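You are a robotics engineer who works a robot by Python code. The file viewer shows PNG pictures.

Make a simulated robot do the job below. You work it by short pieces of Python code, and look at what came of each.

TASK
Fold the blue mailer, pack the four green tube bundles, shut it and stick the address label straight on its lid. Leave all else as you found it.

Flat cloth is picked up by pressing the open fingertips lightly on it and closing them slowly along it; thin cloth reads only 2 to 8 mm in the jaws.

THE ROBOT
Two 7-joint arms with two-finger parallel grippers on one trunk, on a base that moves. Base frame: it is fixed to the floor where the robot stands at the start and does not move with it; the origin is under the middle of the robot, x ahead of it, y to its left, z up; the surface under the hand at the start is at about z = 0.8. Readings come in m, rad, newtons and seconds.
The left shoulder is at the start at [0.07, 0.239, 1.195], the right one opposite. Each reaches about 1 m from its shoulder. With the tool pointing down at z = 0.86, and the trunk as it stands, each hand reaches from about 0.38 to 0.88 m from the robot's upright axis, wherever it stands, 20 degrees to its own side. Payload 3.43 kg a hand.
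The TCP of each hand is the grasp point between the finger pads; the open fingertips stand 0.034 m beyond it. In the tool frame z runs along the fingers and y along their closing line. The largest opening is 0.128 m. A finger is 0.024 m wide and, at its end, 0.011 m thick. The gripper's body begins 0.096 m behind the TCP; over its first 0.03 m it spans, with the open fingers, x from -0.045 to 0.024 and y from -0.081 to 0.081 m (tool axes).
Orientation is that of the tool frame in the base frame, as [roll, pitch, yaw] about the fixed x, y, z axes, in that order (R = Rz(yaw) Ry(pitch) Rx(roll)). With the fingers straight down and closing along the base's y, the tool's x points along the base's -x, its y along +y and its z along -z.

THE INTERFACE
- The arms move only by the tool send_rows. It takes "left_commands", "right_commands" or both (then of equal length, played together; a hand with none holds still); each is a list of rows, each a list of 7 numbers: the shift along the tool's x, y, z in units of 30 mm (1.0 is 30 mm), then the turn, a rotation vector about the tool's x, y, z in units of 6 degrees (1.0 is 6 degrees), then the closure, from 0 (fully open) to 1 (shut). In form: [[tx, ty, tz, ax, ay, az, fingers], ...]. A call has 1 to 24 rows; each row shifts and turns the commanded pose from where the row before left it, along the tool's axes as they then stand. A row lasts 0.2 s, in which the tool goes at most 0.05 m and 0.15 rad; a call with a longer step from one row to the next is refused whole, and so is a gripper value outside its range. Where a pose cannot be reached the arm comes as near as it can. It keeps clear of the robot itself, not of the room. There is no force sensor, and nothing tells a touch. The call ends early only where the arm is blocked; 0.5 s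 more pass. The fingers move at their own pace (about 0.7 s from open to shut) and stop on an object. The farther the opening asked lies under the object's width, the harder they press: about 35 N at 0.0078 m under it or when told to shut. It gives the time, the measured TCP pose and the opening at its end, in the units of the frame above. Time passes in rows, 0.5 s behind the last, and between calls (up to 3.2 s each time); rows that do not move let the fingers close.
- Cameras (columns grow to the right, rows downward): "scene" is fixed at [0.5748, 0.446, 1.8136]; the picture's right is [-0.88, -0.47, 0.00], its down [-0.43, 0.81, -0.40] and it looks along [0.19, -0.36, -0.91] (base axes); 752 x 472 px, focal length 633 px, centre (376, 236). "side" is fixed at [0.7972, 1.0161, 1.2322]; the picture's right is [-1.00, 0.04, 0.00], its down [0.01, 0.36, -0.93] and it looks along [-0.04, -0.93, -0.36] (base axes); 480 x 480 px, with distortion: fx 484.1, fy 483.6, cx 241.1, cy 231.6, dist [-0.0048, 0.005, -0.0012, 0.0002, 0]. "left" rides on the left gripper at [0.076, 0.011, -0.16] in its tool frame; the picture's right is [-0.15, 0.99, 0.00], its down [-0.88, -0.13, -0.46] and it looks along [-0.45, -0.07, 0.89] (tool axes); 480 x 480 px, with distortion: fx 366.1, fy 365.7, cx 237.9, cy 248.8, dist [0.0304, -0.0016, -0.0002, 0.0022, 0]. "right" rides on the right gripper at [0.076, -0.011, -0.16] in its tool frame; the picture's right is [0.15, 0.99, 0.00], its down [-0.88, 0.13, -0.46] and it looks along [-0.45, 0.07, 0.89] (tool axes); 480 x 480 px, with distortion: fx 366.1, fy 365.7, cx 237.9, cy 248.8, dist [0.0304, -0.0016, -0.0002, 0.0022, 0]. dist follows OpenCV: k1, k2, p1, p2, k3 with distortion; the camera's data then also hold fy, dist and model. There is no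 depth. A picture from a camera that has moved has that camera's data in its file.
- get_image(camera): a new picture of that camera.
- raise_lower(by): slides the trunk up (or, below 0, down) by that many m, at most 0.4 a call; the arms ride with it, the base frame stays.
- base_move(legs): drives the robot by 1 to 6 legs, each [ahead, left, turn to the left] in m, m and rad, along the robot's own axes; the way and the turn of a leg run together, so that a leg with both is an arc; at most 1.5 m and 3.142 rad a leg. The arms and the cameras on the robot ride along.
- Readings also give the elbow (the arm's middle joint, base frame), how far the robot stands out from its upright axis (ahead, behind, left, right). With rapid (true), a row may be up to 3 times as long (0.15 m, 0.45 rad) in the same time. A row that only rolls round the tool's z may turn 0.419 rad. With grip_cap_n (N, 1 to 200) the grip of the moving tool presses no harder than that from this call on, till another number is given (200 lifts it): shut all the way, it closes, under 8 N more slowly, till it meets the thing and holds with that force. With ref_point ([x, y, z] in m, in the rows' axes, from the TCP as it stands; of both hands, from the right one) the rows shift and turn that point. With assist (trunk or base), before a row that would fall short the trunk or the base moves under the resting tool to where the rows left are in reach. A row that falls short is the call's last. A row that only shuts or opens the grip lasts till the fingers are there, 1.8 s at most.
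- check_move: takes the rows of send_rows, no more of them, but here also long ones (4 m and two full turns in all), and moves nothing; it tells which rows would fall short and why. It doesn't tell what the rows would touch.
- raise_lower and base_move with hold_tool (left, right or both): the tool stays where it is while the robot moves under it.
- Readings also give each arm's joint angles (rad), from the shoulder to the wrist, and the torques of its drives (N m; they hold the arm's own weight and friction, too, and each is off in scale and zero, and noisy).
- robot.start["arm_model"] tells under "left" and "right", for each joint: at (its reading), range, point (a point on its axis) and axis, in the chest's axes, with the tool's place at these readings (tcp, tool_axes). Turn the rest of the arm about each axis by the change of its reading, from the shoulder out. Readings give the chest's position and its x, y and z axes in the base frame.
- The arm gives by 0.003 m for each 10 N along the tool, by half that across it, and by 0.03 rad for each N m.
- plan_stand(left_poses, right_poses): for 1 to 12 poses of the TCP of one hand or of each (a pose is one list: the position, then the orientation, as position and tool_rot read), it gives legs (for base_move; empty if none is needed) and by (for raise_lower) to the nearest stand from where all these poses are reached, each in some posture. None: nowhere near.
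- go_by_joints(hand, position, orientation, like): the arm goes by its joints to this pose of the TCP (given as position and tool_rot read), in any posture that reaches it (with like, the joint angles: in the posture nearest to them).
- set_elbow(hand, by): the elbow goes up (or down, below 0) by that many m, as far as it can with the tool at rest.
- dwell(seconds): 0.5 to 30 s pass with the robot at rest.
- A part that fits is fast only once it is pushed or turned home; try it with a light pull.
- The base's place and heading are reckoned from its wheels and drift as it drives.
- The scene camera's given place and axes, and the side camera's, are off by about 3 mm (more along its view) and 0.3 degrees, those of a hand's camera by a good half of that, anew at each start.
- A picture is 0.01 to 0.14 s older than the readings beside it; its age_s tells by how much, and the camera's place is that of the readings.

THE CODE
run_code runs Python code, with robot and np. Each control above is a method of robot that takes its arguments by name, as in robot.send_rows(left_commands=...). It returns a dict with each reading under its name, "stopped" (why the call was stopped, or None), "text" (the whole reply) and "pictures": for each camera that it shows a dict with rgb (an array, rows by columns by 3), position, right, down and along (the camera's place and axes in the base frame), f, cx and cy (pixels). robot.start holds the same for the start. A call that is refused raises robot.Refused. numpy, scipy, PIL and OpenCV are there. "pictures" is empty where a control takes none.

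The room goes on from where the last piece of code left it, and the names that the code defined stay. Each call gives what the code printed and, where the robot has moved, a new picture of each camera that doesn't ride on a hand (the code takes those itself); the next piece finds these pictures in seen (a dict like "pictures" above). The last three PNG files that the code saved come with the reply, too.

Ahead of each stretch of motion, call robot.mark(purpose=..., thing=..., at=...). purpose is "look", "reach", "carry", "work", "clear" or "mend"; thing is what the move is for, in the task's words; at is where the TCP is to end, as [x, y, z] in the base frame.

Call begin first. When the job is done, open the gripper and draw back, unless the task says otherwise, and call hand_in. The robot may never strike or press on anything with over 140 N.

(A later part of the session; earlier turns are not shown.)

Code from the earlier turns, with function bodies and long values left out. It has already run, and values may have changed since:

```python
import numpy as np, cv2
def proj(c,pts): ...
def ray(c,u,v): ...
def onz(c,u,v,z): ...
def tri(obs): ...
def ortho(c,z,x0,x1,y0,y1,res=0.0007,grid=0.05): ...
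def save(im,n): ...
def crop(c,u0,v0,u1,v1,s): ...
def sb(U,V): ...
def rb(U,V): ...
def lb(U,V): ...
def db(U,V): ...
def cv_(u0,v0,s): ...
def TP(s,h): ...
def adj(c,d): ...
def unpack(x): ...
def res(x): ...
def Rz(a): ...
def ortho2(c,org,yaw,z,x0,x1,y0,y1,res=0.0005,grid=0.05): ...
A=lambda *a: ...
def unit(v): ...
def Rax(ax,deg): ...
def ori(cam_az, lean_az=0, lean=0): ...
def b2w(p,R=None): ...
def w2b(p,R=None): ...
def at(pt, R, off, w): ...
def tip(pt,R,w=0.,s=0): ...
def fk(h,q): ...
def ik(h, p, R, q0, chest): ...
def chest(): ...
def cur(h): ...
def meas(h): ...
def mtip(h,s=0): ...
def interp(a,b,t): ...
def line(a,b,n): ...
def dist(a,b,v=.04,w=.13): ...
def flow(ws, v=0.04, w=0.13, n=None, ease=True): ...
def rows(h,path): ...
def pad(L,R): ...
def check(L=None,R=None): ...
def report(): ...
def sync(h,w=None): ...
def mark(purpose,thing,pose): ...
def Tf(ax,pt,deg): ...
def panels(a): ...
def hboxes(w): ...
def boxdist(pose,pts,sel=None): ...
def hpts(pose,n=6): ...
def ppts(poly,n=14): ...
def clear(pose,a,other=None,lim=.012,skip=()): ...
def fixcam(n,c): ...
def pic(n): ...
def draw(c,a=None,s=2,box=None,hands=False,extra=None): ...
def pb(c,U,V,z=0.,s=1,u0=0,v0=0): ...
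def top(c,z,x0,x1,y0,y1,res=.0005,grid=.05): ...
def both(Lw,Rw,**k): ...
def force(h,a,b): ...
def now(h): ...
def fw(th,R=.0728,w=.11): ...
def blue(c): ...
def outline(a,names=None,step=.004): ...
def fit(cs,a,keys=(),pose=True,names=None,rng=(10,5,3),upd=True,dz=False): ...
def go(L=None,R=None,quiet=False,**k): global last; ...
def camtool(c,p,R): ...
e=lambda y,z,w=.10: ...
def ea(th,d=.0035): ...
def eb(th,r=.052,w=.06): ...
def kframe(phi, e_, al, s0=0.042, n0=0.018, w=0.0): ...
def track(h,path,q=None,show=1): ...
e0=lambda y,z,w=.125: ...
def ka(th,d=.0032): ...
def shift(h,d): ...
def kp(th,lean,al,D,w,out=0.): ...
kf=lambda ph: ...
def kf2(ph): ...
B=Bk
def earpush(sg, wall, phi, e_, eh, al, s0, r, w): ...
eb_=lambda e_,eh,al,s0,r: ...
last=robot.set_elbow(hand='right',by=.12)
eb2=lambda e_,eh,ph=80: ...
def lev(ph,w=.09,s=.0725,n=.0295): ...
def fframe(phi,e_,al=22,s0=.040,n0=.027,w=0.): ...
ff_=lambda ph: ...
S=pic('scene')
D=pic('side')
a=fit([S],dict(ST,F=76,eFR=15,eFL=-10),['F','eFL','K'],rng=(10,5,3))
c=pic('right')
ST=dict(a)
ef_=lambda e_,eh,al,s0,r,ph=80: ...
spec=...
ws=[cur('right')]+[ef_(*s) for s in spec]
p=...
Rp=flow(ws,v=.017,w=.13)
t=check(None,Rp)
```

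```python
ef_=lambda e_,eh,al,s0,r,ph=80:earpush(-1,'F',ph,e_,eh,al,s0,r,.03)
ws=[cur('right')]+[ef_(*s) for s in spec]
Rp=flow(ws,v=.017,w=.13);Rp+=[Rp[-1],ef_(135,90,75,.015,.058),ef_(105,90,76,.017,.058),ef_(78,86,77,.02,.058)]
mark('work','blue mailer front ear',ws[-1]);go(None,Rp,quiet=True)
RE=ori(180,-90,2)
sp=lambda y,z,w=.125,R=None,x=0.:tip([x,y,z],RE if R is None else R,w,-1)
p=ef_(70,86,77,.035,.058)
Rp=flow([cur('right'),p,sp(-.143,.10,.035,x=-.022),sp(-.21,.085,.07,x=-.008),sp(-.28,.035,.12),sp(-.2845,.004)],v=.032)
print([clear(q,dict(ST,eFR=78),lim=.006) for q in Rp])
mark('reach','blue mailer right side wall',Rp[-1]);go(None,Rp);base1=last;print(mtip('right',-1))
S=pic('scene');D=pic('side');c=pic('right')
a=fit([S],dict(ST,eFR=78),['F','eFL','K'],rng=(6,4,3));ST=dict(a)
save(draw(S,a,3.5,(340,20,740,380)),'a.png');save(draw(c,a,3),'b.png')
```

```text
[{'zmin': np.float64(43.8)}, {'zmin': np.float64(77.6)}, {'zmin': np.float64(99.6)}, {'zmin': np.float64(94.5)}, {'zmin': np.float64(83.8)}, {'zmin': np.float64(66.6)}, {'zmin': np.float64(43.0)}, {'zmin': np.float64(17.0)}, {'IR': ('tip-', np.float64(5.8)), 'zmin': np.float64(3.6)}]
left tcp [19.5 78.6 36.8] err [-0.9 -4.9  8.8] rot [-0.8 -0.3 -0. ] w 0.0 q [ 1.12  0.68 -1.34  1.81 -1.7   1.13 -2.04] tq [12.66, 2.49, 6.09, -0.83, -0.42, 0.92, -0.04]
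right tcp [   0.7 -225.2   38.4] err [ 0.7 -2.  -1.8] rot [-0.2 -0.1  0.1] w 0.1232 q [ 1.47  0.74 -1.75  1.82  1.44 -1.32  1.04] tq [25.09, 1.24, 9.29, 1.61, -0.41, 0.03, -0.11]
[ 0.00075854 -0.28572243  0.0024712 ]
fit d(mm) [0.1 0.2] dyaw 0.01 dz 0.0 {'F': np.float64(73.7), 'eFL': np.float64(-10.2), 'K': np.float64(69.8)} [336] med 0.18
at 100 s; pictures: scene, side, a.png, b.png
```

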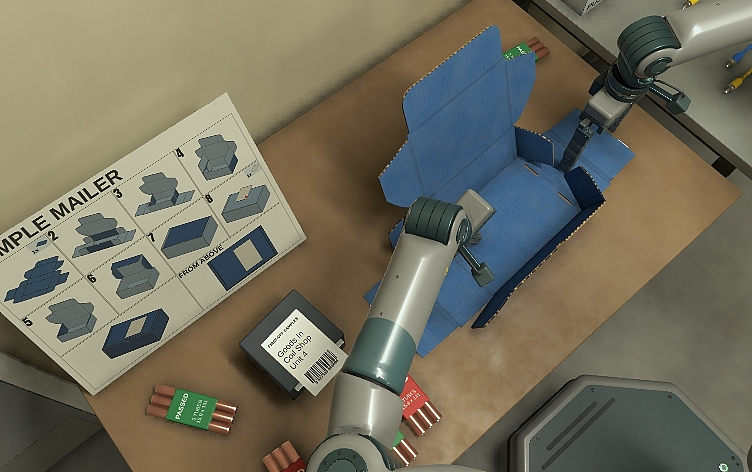

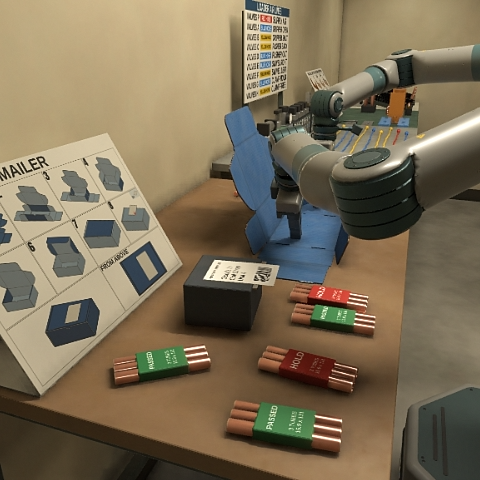

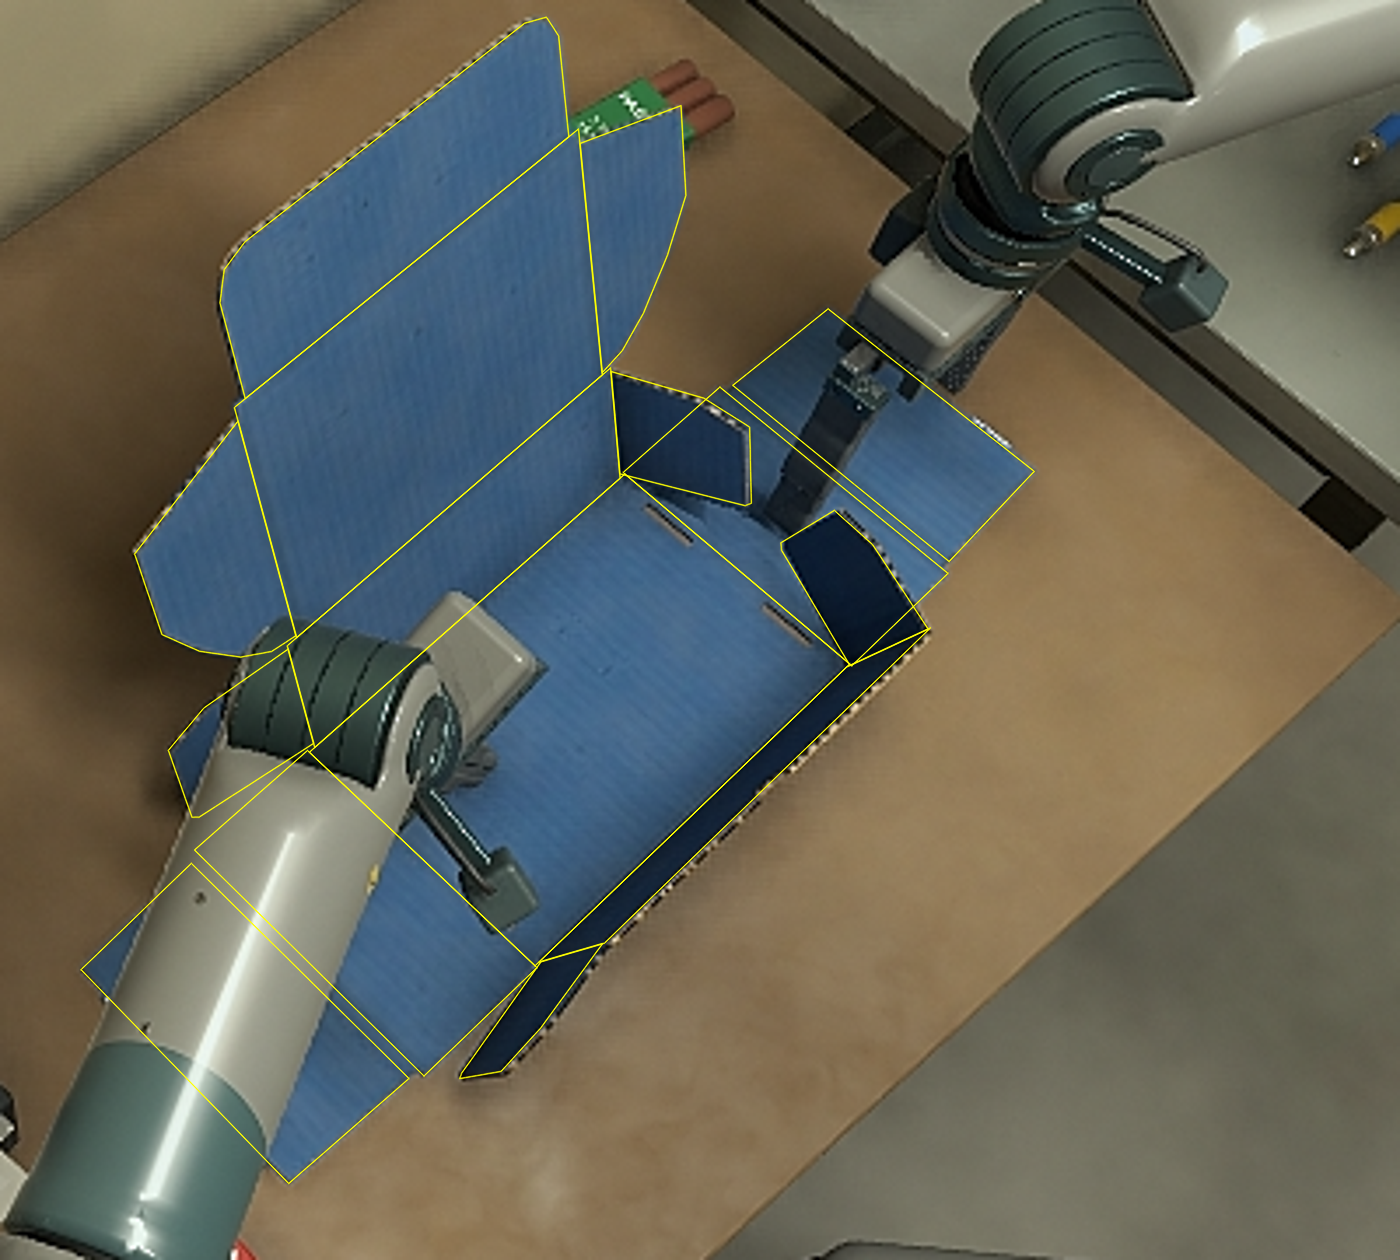

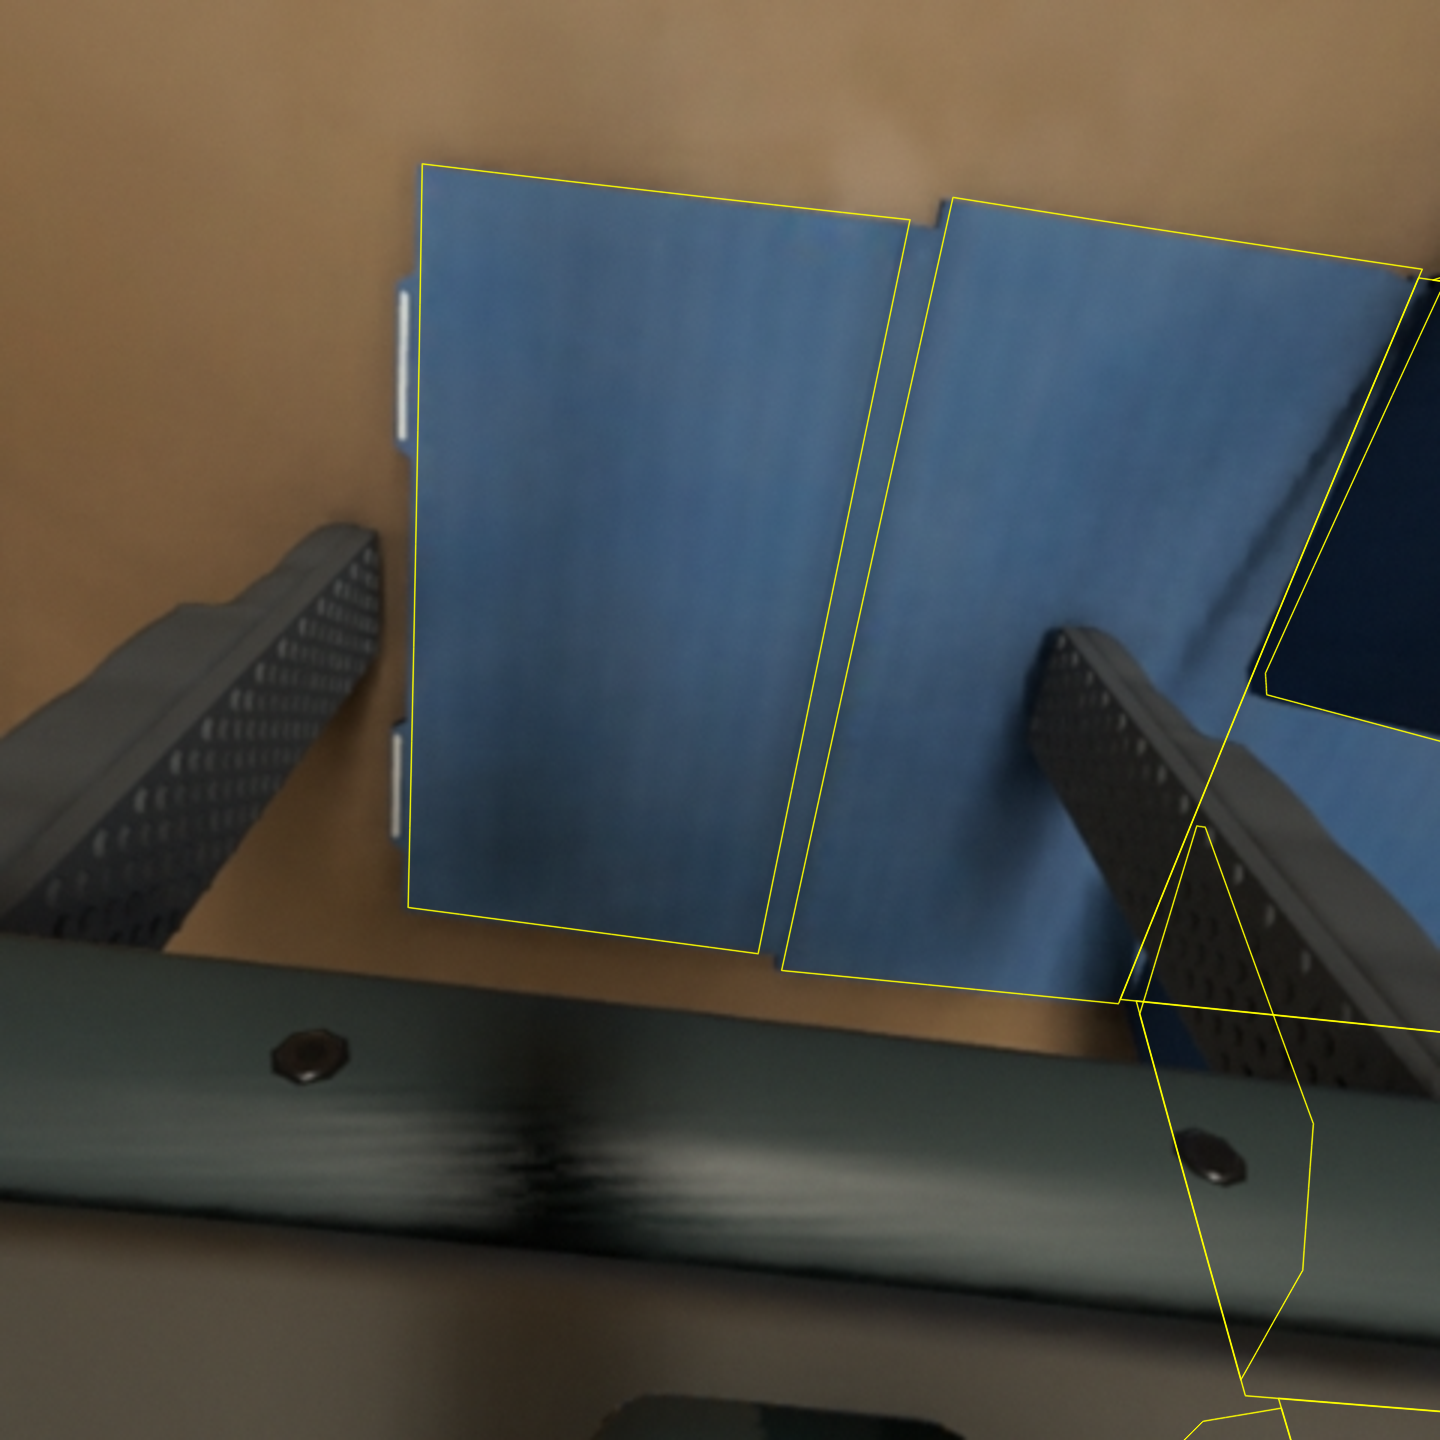

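```python
def sa(th,d=.0033): t=np.radians(th);R=.0795-d;return sp(-.2-R*np.cos(t),.0006+R*np.sin(t))
Rp=[sp(-.282,.001),sp(-.279,-.001),sp(-.2762,-.001),sp(-.2762,0)]+[sa(t) for t in(0,1,2.5,4.5,7,10,13,16,18.5)]
Rc=ori(180,-90,12)
Rp+=[sp(-.281,.027),sp(-.288,.022,.10,ori(180,-90,6)),sp(-.289,.014,.07,ori(180,-90,10)),sp(-.287,.008,.045,Rc),sp(-.285,.005,.038,Rc)]
mark('work','blue mailer right side wall',Rp[-1]);go(None,Rp);print(mtip('right',-1))
S=pic('scene');c=pic('right')
a=fit([c],dict(ST,IR=7),['IR','OR'],rng=(8,5,3),upd=False,names=['IR','OR']);a=fit([S],dict(ST,IR=7),['IR','OR'],rng=(5,3),upd=False)
save(draw(c,a,3),'b.png')
```

```text
left tcp [19.3 80.7 35.9] err [-1.1 -2.6  7.9] rot [-0.4 -0.2  0.1] w 0.0 q [ 1.13  0.68 -1.35  1.81 -1.71  1.14 -2.04] tq [12.21, 0.79, 6.39, 0.73, 0.29, 0.22, 0.0]
right tcp [ 2.000e-01 -2.756e+02  4.230e+01] err [ 0.2 -2.1  0.1] rot [-0.3 -0.1 -0.2] w 0.0381 q [ 1.41  0.9  -1.67  1.78  1.56 -1.22  0.81] tq [22.99, 2.66, 9.68, 0.66, -0.22, 0.25, -0.08]
[ 2.32901078e-04 -2.87367609e-01  5.15059116e-03]
fit d(mm) [0.1 3.1] dyaw -0.35 dz -0.0 {'IR': np.float64(-0.4), 'OR': np.float64(0.9)} [72] med 0.13
fit d(mm) [0.8 5.9] dyaw -0.31 dz 0.0 {'IR': np.float64(4.8), 'OR': np.float64(-0.8)} [347] med 0.3
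at 105 s; pictures: scene, side, b.png
```

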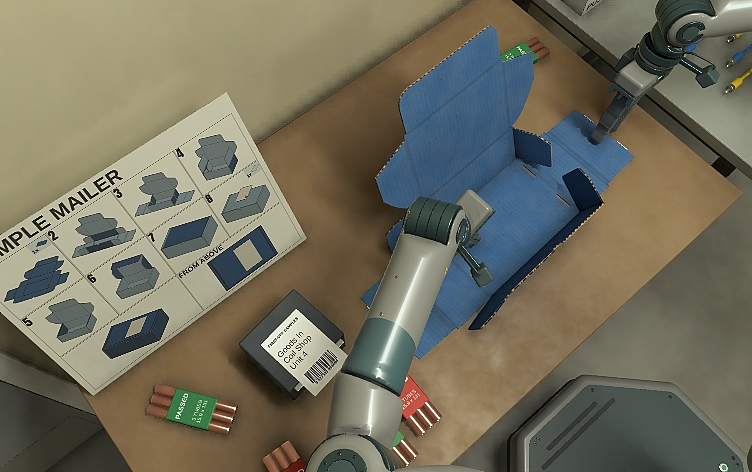

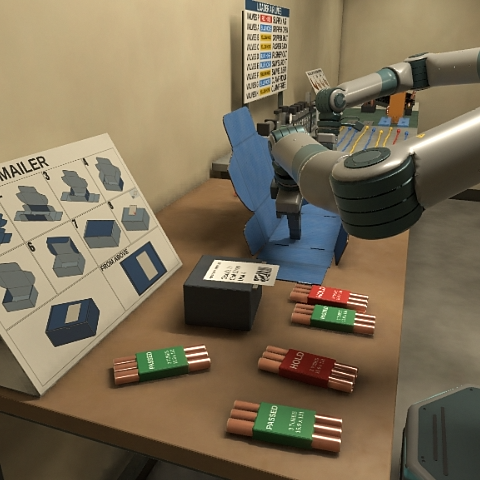

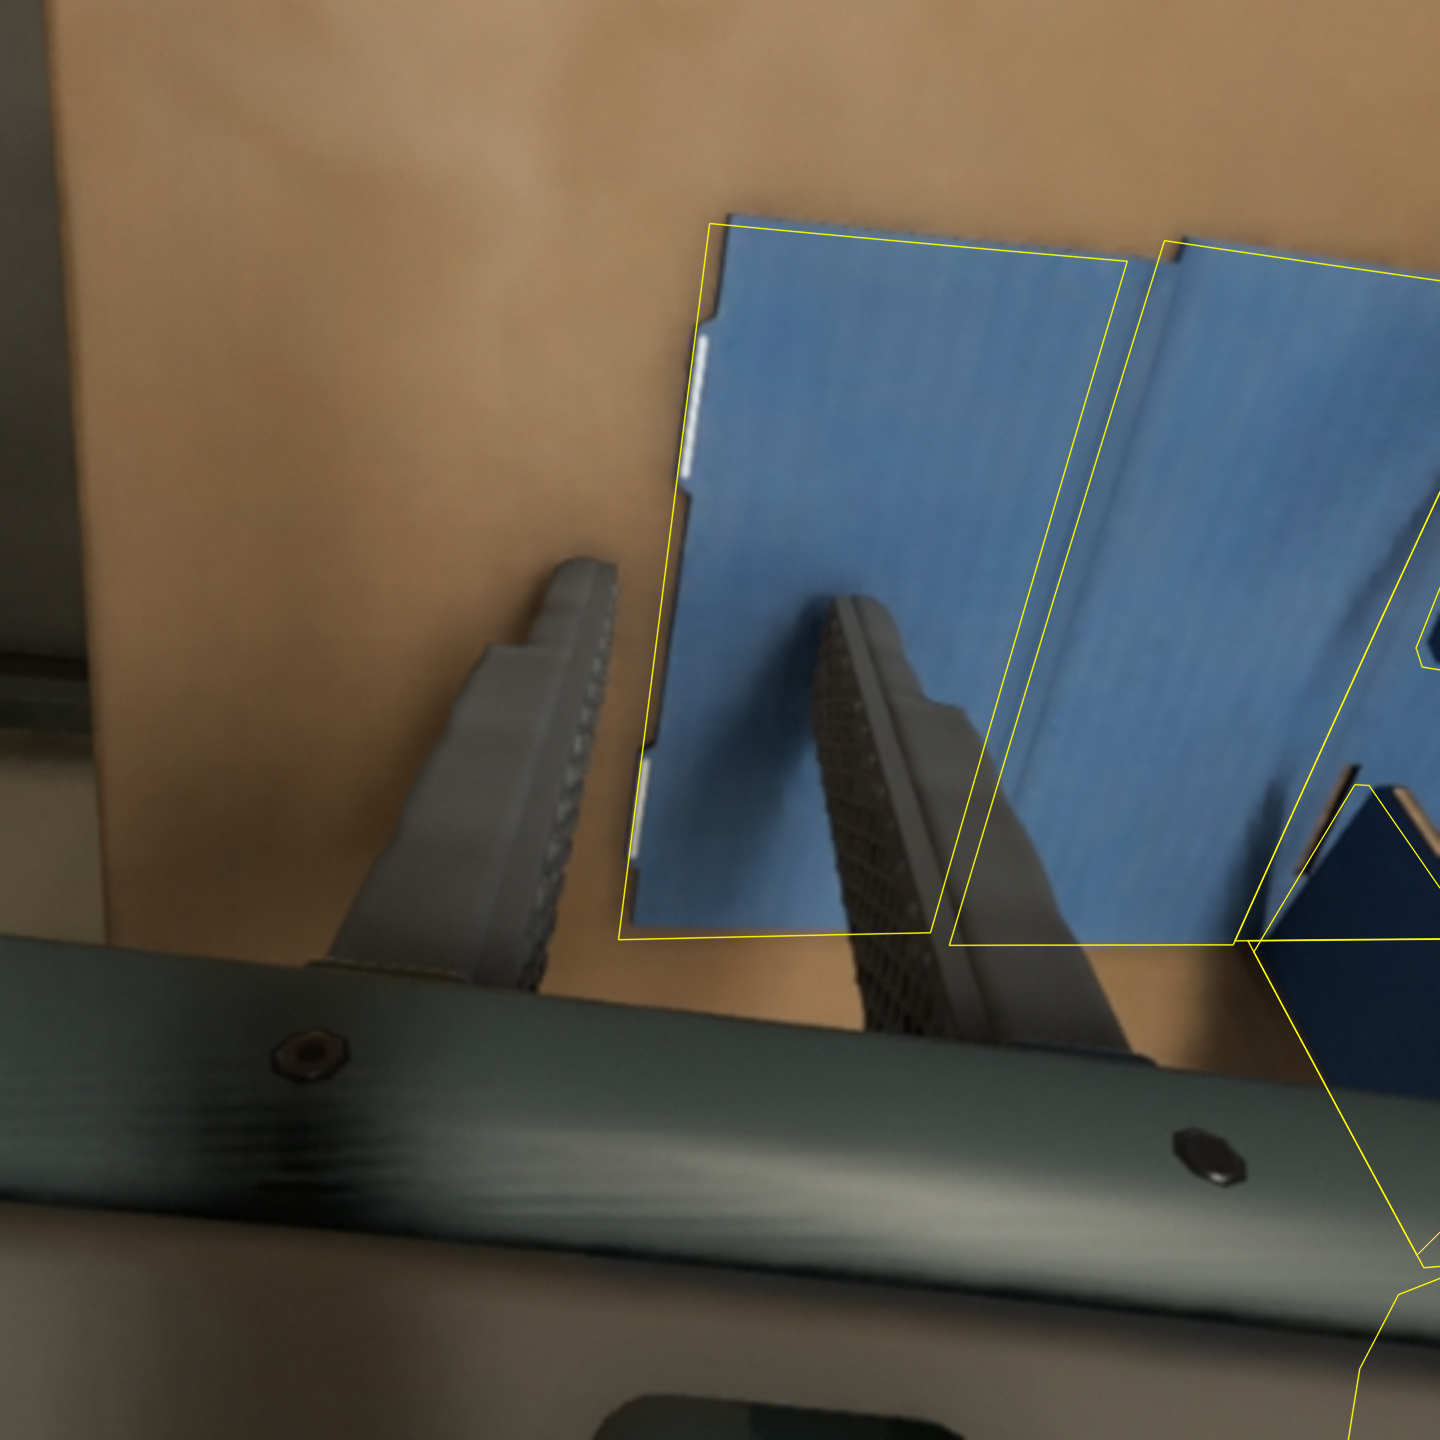

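```python
import inspect
S=pic('scene');Rr=pic('right');Sd=pic('side')
ST.setdefault('IR',2.);ST.setdefault('OR',0.)
a=fit([S],ST,('IR','F','K'),pose=True,upd=True)
print(B, np.degrees(B['yaw']))
print('cur R',cur('right')[0],mtip('right',-1),'L',mtip('left',0))
a2=fit([Rr],a,('IR',),pose=False)
save(draw(S,a,3.5,(340,20,740,380)),'a.png')
save(draw(Rr,a,2,(0,0,480,480)),'b.png')
save(crop(Sd,(100,130,480,400),3) if False else draw(Sd,a,3,(100,130,480,400)),'c.png')
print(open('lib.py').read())
```

```text
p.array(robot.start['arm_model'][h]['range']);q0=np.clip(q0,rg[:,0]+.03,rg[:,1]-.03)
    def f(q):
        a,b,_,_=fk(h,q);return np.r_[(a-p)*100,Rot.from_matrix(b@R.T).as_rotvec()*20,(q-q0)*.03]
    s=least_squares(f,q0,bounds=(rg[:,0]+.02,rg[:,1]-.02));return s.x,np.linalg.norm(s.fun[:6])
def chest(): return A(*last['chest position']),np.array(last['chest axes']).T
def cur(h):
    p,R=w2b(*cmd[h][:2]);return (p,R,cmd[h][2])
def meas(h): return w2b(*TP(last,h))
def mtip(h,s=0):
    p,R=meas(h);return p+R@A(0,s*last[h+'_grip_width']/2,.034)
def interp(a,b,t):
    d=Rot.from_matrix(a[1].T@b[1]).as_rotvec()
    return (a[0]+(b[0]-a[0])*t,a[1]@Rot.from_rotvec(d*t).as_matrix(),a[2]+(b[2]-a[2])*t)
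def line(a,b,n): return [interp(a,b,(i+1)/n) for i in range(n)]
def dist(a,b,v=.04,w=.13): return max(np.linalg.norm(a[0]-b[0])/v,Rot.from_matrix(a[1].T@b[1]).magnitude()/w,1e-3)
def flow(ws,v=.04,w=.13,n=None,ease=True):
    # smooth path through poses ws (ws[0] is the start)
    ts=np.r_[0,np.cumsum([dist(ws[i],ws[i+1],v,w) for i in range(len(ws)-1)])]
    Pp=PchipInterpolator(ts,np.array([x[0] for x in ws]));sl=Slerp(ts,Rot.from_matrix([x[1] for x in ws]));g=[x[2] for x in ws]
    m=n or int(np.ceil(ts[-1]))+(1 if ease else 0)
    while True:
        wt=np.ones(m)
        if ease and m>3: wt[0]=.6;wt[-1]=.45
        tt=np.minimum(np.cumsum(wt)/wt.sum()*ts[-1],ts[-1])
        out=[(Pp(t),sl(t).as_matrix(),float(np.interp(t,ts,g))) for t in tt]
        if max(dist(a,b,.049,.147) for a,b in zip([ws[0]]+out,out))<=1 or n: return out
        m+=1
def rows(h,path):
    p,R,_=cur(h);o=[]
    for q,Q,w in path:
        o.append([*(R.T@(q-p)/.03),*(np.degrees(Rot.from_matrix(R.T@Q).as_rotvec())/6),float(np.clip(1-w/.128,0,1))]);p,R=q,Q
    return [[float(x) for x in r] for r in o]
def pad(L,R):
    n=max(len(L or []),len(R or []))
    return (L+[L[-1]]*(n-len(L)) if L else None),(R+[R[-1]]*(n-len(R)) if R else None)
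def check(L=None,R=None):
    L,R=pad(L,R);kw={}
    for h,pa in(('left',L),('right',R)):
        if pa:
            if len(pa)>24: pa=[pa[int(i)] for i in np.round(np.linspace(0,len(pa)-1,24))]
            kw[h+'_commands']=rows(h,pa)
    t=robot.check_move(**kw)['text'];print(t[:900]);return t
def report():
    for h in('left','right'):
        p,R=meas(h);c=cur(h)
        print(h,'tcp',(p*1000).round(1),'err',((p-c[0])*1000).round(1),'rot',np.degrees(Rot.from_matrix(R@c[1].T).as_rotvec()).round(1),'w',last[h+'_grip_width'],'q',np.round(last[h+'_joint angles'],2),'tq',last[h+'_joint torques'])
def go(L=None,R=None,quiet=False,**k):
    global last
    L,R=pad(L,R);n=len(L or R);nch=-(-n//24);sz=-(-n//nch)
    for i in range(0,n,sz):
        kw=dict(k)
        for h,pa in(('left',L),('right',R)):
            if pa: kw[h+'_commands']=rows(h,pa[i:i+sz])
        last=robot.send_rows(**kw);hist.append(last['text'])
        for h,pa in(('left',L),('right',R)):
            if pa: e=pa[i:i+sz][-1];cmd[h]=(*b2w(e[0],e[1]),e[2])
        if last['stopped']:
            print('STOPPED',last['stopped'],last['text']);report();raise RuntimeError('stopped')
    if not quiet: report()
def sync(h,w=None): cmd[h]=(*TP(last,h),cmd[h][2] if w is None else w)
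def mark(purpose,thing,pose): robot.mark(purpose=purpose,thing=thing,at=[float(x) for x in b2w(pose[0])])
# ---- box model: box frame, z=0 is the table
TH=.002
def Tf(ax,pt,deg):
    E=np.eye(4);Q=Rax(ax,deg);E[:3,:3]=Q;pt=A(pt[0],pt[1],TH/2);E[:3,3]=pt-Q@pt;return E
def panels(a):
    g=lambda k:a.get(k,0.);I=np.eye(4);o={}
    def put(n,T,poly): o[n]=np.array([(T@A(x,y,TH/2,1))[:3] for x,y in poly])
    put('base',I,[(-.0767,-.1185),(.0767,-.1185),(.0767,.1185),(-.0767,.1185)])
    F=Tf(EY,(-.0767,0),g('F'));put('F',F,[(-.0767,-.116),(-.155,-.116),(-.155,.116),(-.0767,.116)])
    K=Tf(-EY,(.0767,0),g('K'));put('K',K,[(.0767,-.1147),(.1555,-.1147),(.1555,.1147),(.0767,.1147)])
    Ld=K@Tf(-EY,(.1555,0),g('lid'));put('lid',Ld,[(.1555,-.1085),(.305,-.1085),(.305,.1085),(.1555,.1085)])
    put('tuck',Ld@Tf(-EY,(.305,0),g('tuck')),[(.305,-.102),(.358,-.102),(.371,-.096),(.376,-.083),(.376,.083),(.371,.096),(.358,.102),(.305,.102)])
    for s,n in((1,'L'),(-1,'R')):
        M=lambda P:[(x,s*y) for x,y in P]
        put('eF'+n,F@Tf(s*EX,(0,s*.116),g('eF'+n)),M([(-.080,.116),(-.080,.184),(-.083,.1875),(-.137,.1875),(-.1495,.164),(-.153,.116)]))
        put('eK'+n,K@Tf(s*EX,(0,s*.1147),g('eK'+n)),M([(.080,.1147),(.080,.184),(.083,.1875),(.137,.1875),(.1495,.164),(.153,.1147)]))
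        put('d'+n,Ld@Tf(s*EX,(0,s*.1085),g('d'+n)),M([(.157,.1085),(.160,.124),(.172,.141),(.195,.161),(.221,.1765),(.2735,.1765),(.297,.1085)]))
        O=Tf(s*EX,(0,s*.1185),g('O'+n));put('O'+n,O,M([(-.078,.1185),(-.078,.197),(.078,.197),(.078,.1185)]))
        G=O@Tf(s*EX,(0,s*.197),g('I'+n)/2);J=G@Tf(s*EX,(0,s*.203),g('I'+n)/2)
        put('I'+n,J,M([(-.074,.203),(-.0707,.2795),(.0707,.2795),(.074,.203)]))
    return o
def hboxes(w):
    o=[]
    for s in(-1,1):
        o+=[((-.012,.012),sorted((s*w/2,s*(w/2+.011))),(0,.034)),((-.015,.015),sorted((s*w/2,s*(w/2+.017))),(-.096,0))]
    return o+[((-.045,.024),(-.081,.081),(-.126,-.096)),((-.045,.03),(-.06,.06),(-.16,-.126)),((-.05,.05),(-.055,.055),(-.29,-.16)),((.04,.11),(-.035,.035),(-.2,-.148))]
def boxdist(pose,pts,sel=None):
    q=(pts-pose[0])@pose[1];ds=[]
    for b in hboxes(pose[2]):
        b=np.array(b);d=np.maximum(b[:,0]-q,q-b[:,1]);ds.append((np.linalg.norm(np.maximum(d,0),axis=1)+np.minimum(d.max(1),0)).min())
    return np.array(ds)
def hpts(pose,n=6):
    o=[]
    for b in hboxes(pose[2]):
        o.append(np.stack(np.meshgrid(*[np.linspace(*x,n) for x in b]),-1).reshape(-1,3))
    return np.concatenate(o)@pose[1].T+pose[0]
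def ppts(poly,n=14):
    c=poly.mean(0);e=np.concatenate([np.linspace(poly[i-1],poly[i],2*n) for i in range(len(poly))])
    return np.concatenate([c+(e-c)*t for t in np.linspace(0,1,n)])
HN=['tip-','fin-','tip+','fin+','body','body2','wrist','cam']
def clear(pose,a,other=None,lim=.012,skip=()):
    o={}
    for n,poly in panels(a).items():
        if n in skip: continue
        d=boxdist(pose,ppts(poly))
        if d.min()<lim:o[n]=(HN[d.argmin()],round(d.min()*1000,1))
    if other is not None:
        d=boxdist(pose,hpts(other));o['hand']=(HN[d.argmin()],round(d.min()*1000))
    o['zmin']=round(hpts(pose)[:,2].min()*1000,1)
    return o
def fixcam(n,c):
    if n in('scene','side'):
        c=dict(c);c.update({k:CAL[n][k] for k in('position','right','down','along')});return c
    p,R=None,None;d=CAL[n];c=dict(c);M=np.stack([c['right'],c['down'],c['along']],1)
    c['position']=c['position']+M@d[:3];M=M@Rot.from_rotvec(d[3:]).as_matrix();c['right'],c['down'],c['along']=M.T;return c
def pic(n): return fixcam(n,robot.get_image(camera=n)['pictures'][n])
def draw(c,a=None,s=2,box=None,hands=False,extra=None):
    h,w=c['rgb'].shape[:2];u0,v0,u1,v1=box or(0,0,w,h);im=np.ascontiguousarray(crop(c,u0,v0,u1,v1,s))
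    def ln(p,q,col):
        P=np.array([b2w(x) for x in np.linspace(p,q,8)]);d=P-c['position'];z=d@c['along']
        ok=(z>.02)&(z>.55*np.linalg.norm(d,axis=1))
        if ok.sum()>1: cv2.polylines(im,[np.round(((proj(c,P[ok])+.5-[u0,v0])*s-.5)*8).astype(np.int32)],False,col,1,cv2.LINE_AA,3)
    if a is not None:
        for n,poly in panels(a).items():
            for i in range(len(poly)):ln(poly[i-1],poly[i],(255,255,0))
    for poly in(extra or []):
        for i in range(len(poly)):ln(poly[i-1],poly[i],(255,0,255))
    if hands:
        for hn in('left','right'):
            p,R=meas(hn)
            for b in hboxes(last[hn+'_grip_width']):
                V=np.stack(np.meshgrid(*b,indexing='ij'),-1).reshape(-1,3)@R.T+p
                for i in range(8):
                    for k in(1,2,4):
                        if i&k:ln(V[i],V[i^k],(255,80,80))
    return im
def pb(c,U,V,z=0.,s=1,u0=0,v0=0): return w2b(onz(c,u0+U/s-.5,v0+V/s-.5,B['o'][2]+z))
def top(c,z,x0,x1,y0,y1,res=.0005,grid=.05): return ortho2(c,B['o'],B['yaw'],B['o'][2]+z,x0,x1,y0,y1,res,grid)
at 105 s; pictures: a.png, b.png, c.png
```

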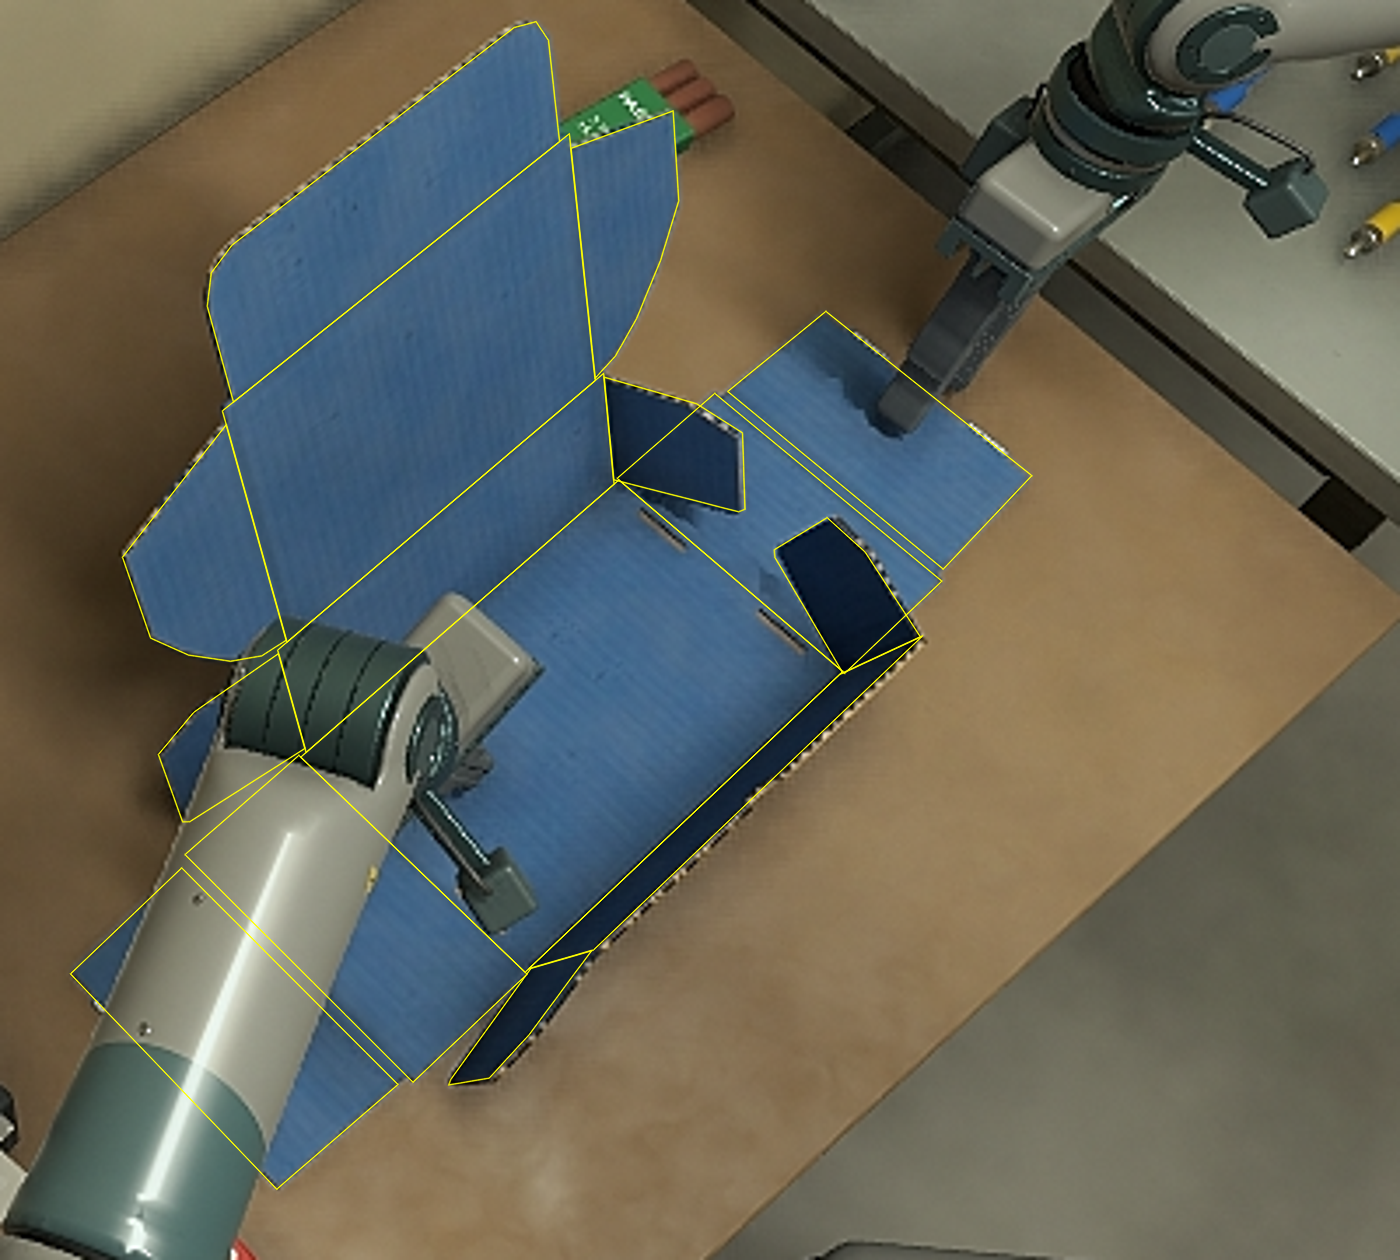

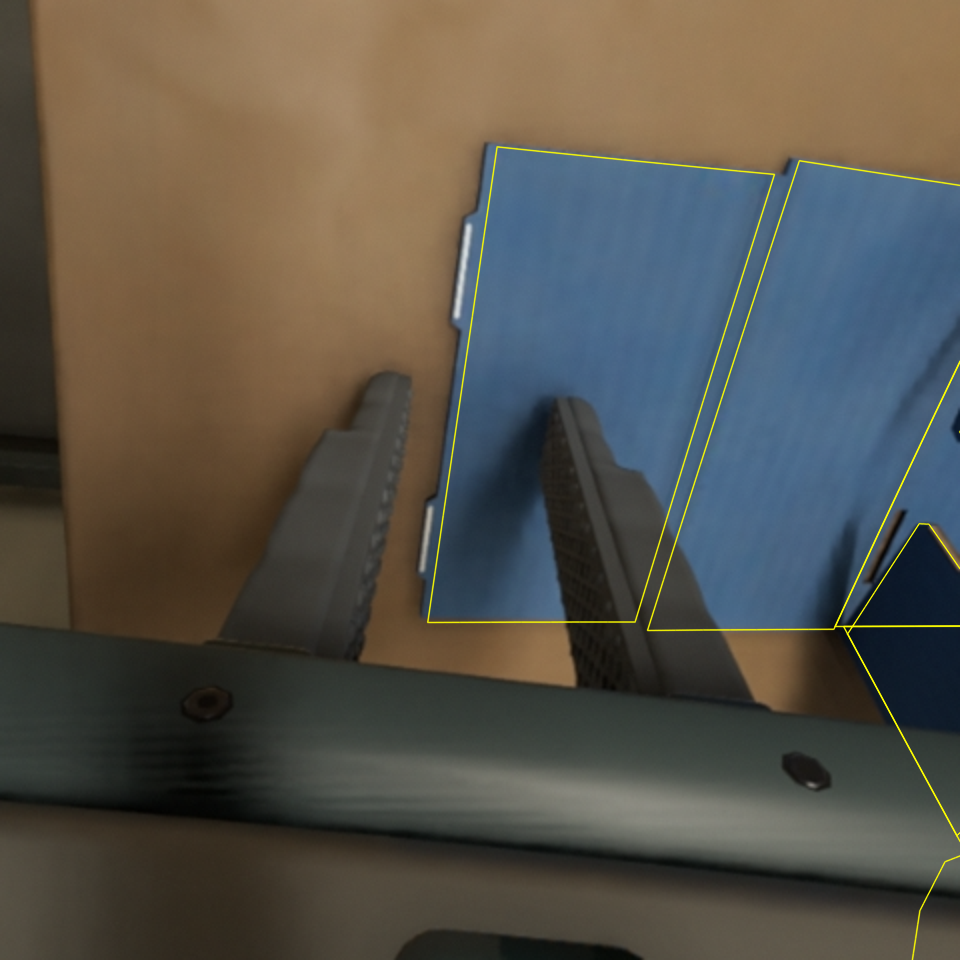

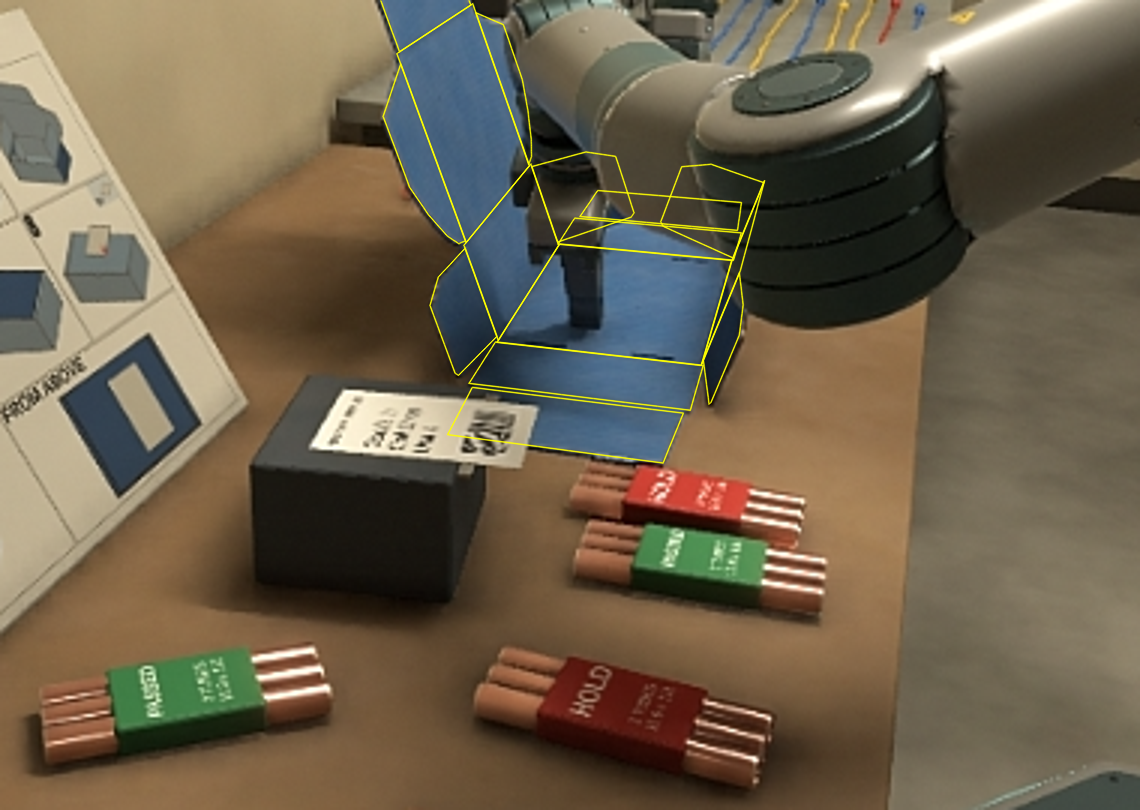

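```python
print(a, B, np.degrees(B['yaw']))
print(a2['IR'])
print('cur R tip',cur('right')[0]+cur('right')[1]@A(0,-.019,.034),mtip('right',-1),'L',mtip('left',0), cur('left')[0]+cur('left')[1]@A(0,0,.034))
report()
a3=fit([Rr],a,('IR',),pose=True,upd=False)
a4=fit([Rr,S],a,('IR',),pose=False)
save(crop(Rr,170,50,290,330,5),'a.png')
save(crop(S,530,90,660,220,9),'b.png')
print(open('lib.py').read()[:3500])
```

```text
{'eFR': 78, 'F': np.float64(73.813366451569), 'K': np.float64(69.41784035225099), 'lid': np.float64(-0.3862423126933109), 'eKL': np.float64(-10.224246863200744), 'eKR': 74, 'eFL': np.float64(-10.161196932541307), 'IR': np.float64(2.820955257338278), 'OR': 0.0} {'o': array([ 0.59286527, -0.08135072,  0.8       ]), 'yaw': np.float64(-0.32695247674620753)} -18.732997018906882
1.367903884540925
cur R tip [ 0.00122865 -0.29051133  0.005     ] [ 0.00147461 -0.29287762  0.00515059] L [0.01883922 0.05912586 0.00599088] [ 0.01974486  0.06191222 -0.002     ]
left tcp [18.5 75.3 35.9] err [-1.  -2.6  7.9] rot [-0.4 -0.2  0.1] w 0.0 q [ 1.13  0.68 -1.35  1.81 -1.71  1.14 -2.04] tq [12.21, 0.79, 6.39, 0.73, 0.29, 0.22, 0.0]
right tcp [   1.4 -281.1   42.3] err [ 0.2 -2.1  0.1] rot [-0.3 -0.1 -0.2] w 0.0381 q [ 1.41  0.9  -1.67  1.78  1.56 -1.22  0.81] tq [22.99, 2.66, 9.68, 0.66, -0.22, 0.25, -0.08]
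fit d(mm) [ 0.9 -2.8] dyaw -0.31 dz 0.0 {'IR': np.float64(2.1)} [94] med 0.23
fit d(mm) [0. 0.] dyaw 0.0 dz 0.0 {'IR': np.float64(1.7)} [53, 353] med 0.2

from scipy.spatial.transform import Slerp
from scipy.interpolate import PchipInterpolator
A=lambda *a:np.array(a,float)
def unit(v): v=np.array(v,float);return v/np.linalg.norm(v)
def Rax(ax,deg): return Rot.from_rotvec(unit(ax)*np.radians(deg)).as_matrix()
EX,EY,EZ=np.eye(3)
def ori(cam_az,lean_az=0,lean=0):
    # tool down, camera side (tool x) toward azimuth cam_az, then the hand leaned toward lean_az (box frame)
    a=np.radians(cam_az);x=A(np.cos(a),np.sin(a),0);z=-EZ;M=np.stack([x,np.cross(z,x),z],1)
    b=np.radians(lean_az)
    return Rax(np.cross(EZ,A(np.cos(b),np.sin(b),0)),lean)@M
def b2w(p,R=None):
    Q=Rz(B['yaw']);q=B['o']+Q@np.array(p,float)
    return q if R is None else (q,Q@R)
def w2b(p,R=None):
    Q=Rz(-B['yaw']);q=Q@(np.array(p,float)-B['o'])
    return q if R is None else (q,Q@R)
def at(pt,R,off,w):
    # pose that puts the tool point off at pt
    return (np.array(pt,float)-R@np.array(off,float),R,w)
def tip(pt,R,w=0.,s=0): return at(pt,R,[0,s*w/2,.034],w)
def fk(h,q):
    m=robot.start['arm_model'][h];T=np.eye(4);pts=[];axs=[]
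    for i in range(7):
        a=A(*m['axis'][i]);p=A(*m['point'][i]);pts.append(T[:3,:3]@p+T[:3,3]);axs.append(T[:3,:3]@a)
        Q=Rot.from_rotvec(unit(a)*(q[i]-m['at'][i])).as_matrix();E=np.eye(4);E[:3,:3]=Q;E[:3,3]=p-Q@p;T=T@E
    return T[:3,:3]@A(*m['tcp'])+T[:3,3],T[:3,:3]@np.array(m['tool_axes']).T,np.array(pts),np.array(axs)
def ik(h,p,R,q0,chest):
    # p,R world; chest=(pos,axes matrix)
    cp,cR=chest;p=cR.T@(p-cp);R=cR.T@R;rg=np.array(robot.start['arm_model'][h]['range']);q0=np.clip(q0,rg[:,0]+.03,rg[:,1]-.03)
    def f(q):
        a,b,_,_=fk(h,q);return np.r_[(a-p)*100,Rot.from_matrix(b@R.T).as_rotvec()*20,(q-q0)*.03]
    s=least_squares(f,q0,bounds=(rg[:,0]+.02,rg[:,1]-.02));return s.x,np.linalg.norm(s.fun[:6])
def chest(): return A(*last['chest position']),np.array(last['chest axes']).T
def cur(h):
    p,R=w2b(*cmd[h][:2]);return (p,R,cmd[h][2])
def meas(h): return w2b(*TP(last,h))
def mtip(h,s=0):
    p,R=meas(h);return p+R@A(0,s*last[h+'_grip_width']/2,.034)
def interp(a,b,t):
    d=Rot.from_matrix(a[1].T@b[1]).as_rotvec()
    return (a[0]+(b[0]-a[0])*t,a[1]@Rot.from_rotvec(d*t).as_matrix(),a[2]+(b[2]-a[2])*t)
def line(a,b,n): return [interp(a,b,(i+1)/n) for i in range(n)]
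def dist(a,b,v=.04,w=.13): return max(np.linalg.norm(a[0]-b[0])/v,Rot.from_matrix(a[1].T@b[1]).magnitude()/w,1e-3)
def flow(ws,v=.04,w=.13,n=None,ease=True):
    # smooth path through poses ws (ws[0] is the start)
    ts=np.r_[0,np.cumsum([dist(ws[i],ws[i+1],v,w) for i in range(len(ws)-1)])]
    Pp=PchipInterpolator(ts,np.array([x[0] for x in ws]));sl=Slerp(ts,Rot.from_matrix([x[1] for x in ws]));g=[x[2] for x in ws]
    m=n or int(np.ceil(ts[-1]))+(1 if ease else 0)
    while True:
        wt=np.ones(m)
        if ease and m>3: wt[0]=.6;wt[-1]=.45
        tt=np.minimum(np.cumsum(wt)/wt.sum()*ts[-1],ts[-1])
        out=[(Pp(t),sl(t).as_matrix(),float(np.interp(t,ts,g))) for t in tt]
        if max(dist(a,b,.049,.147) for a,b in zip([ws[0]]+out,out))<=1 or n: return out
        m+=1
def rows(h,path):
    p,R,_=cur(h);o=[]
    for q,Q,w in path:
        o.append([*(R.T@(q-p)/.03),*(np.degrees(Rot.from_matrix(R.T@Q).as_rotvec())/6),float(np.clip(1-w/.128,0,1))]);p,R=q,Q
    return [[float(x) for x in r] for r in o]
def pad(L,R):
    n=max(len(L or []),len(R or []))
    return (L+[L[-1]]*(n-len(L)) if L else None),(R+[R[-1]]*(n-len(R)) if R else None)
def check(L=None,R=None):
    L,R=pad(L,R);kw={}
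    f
at 105 s; pictures: a.png, b.png
```

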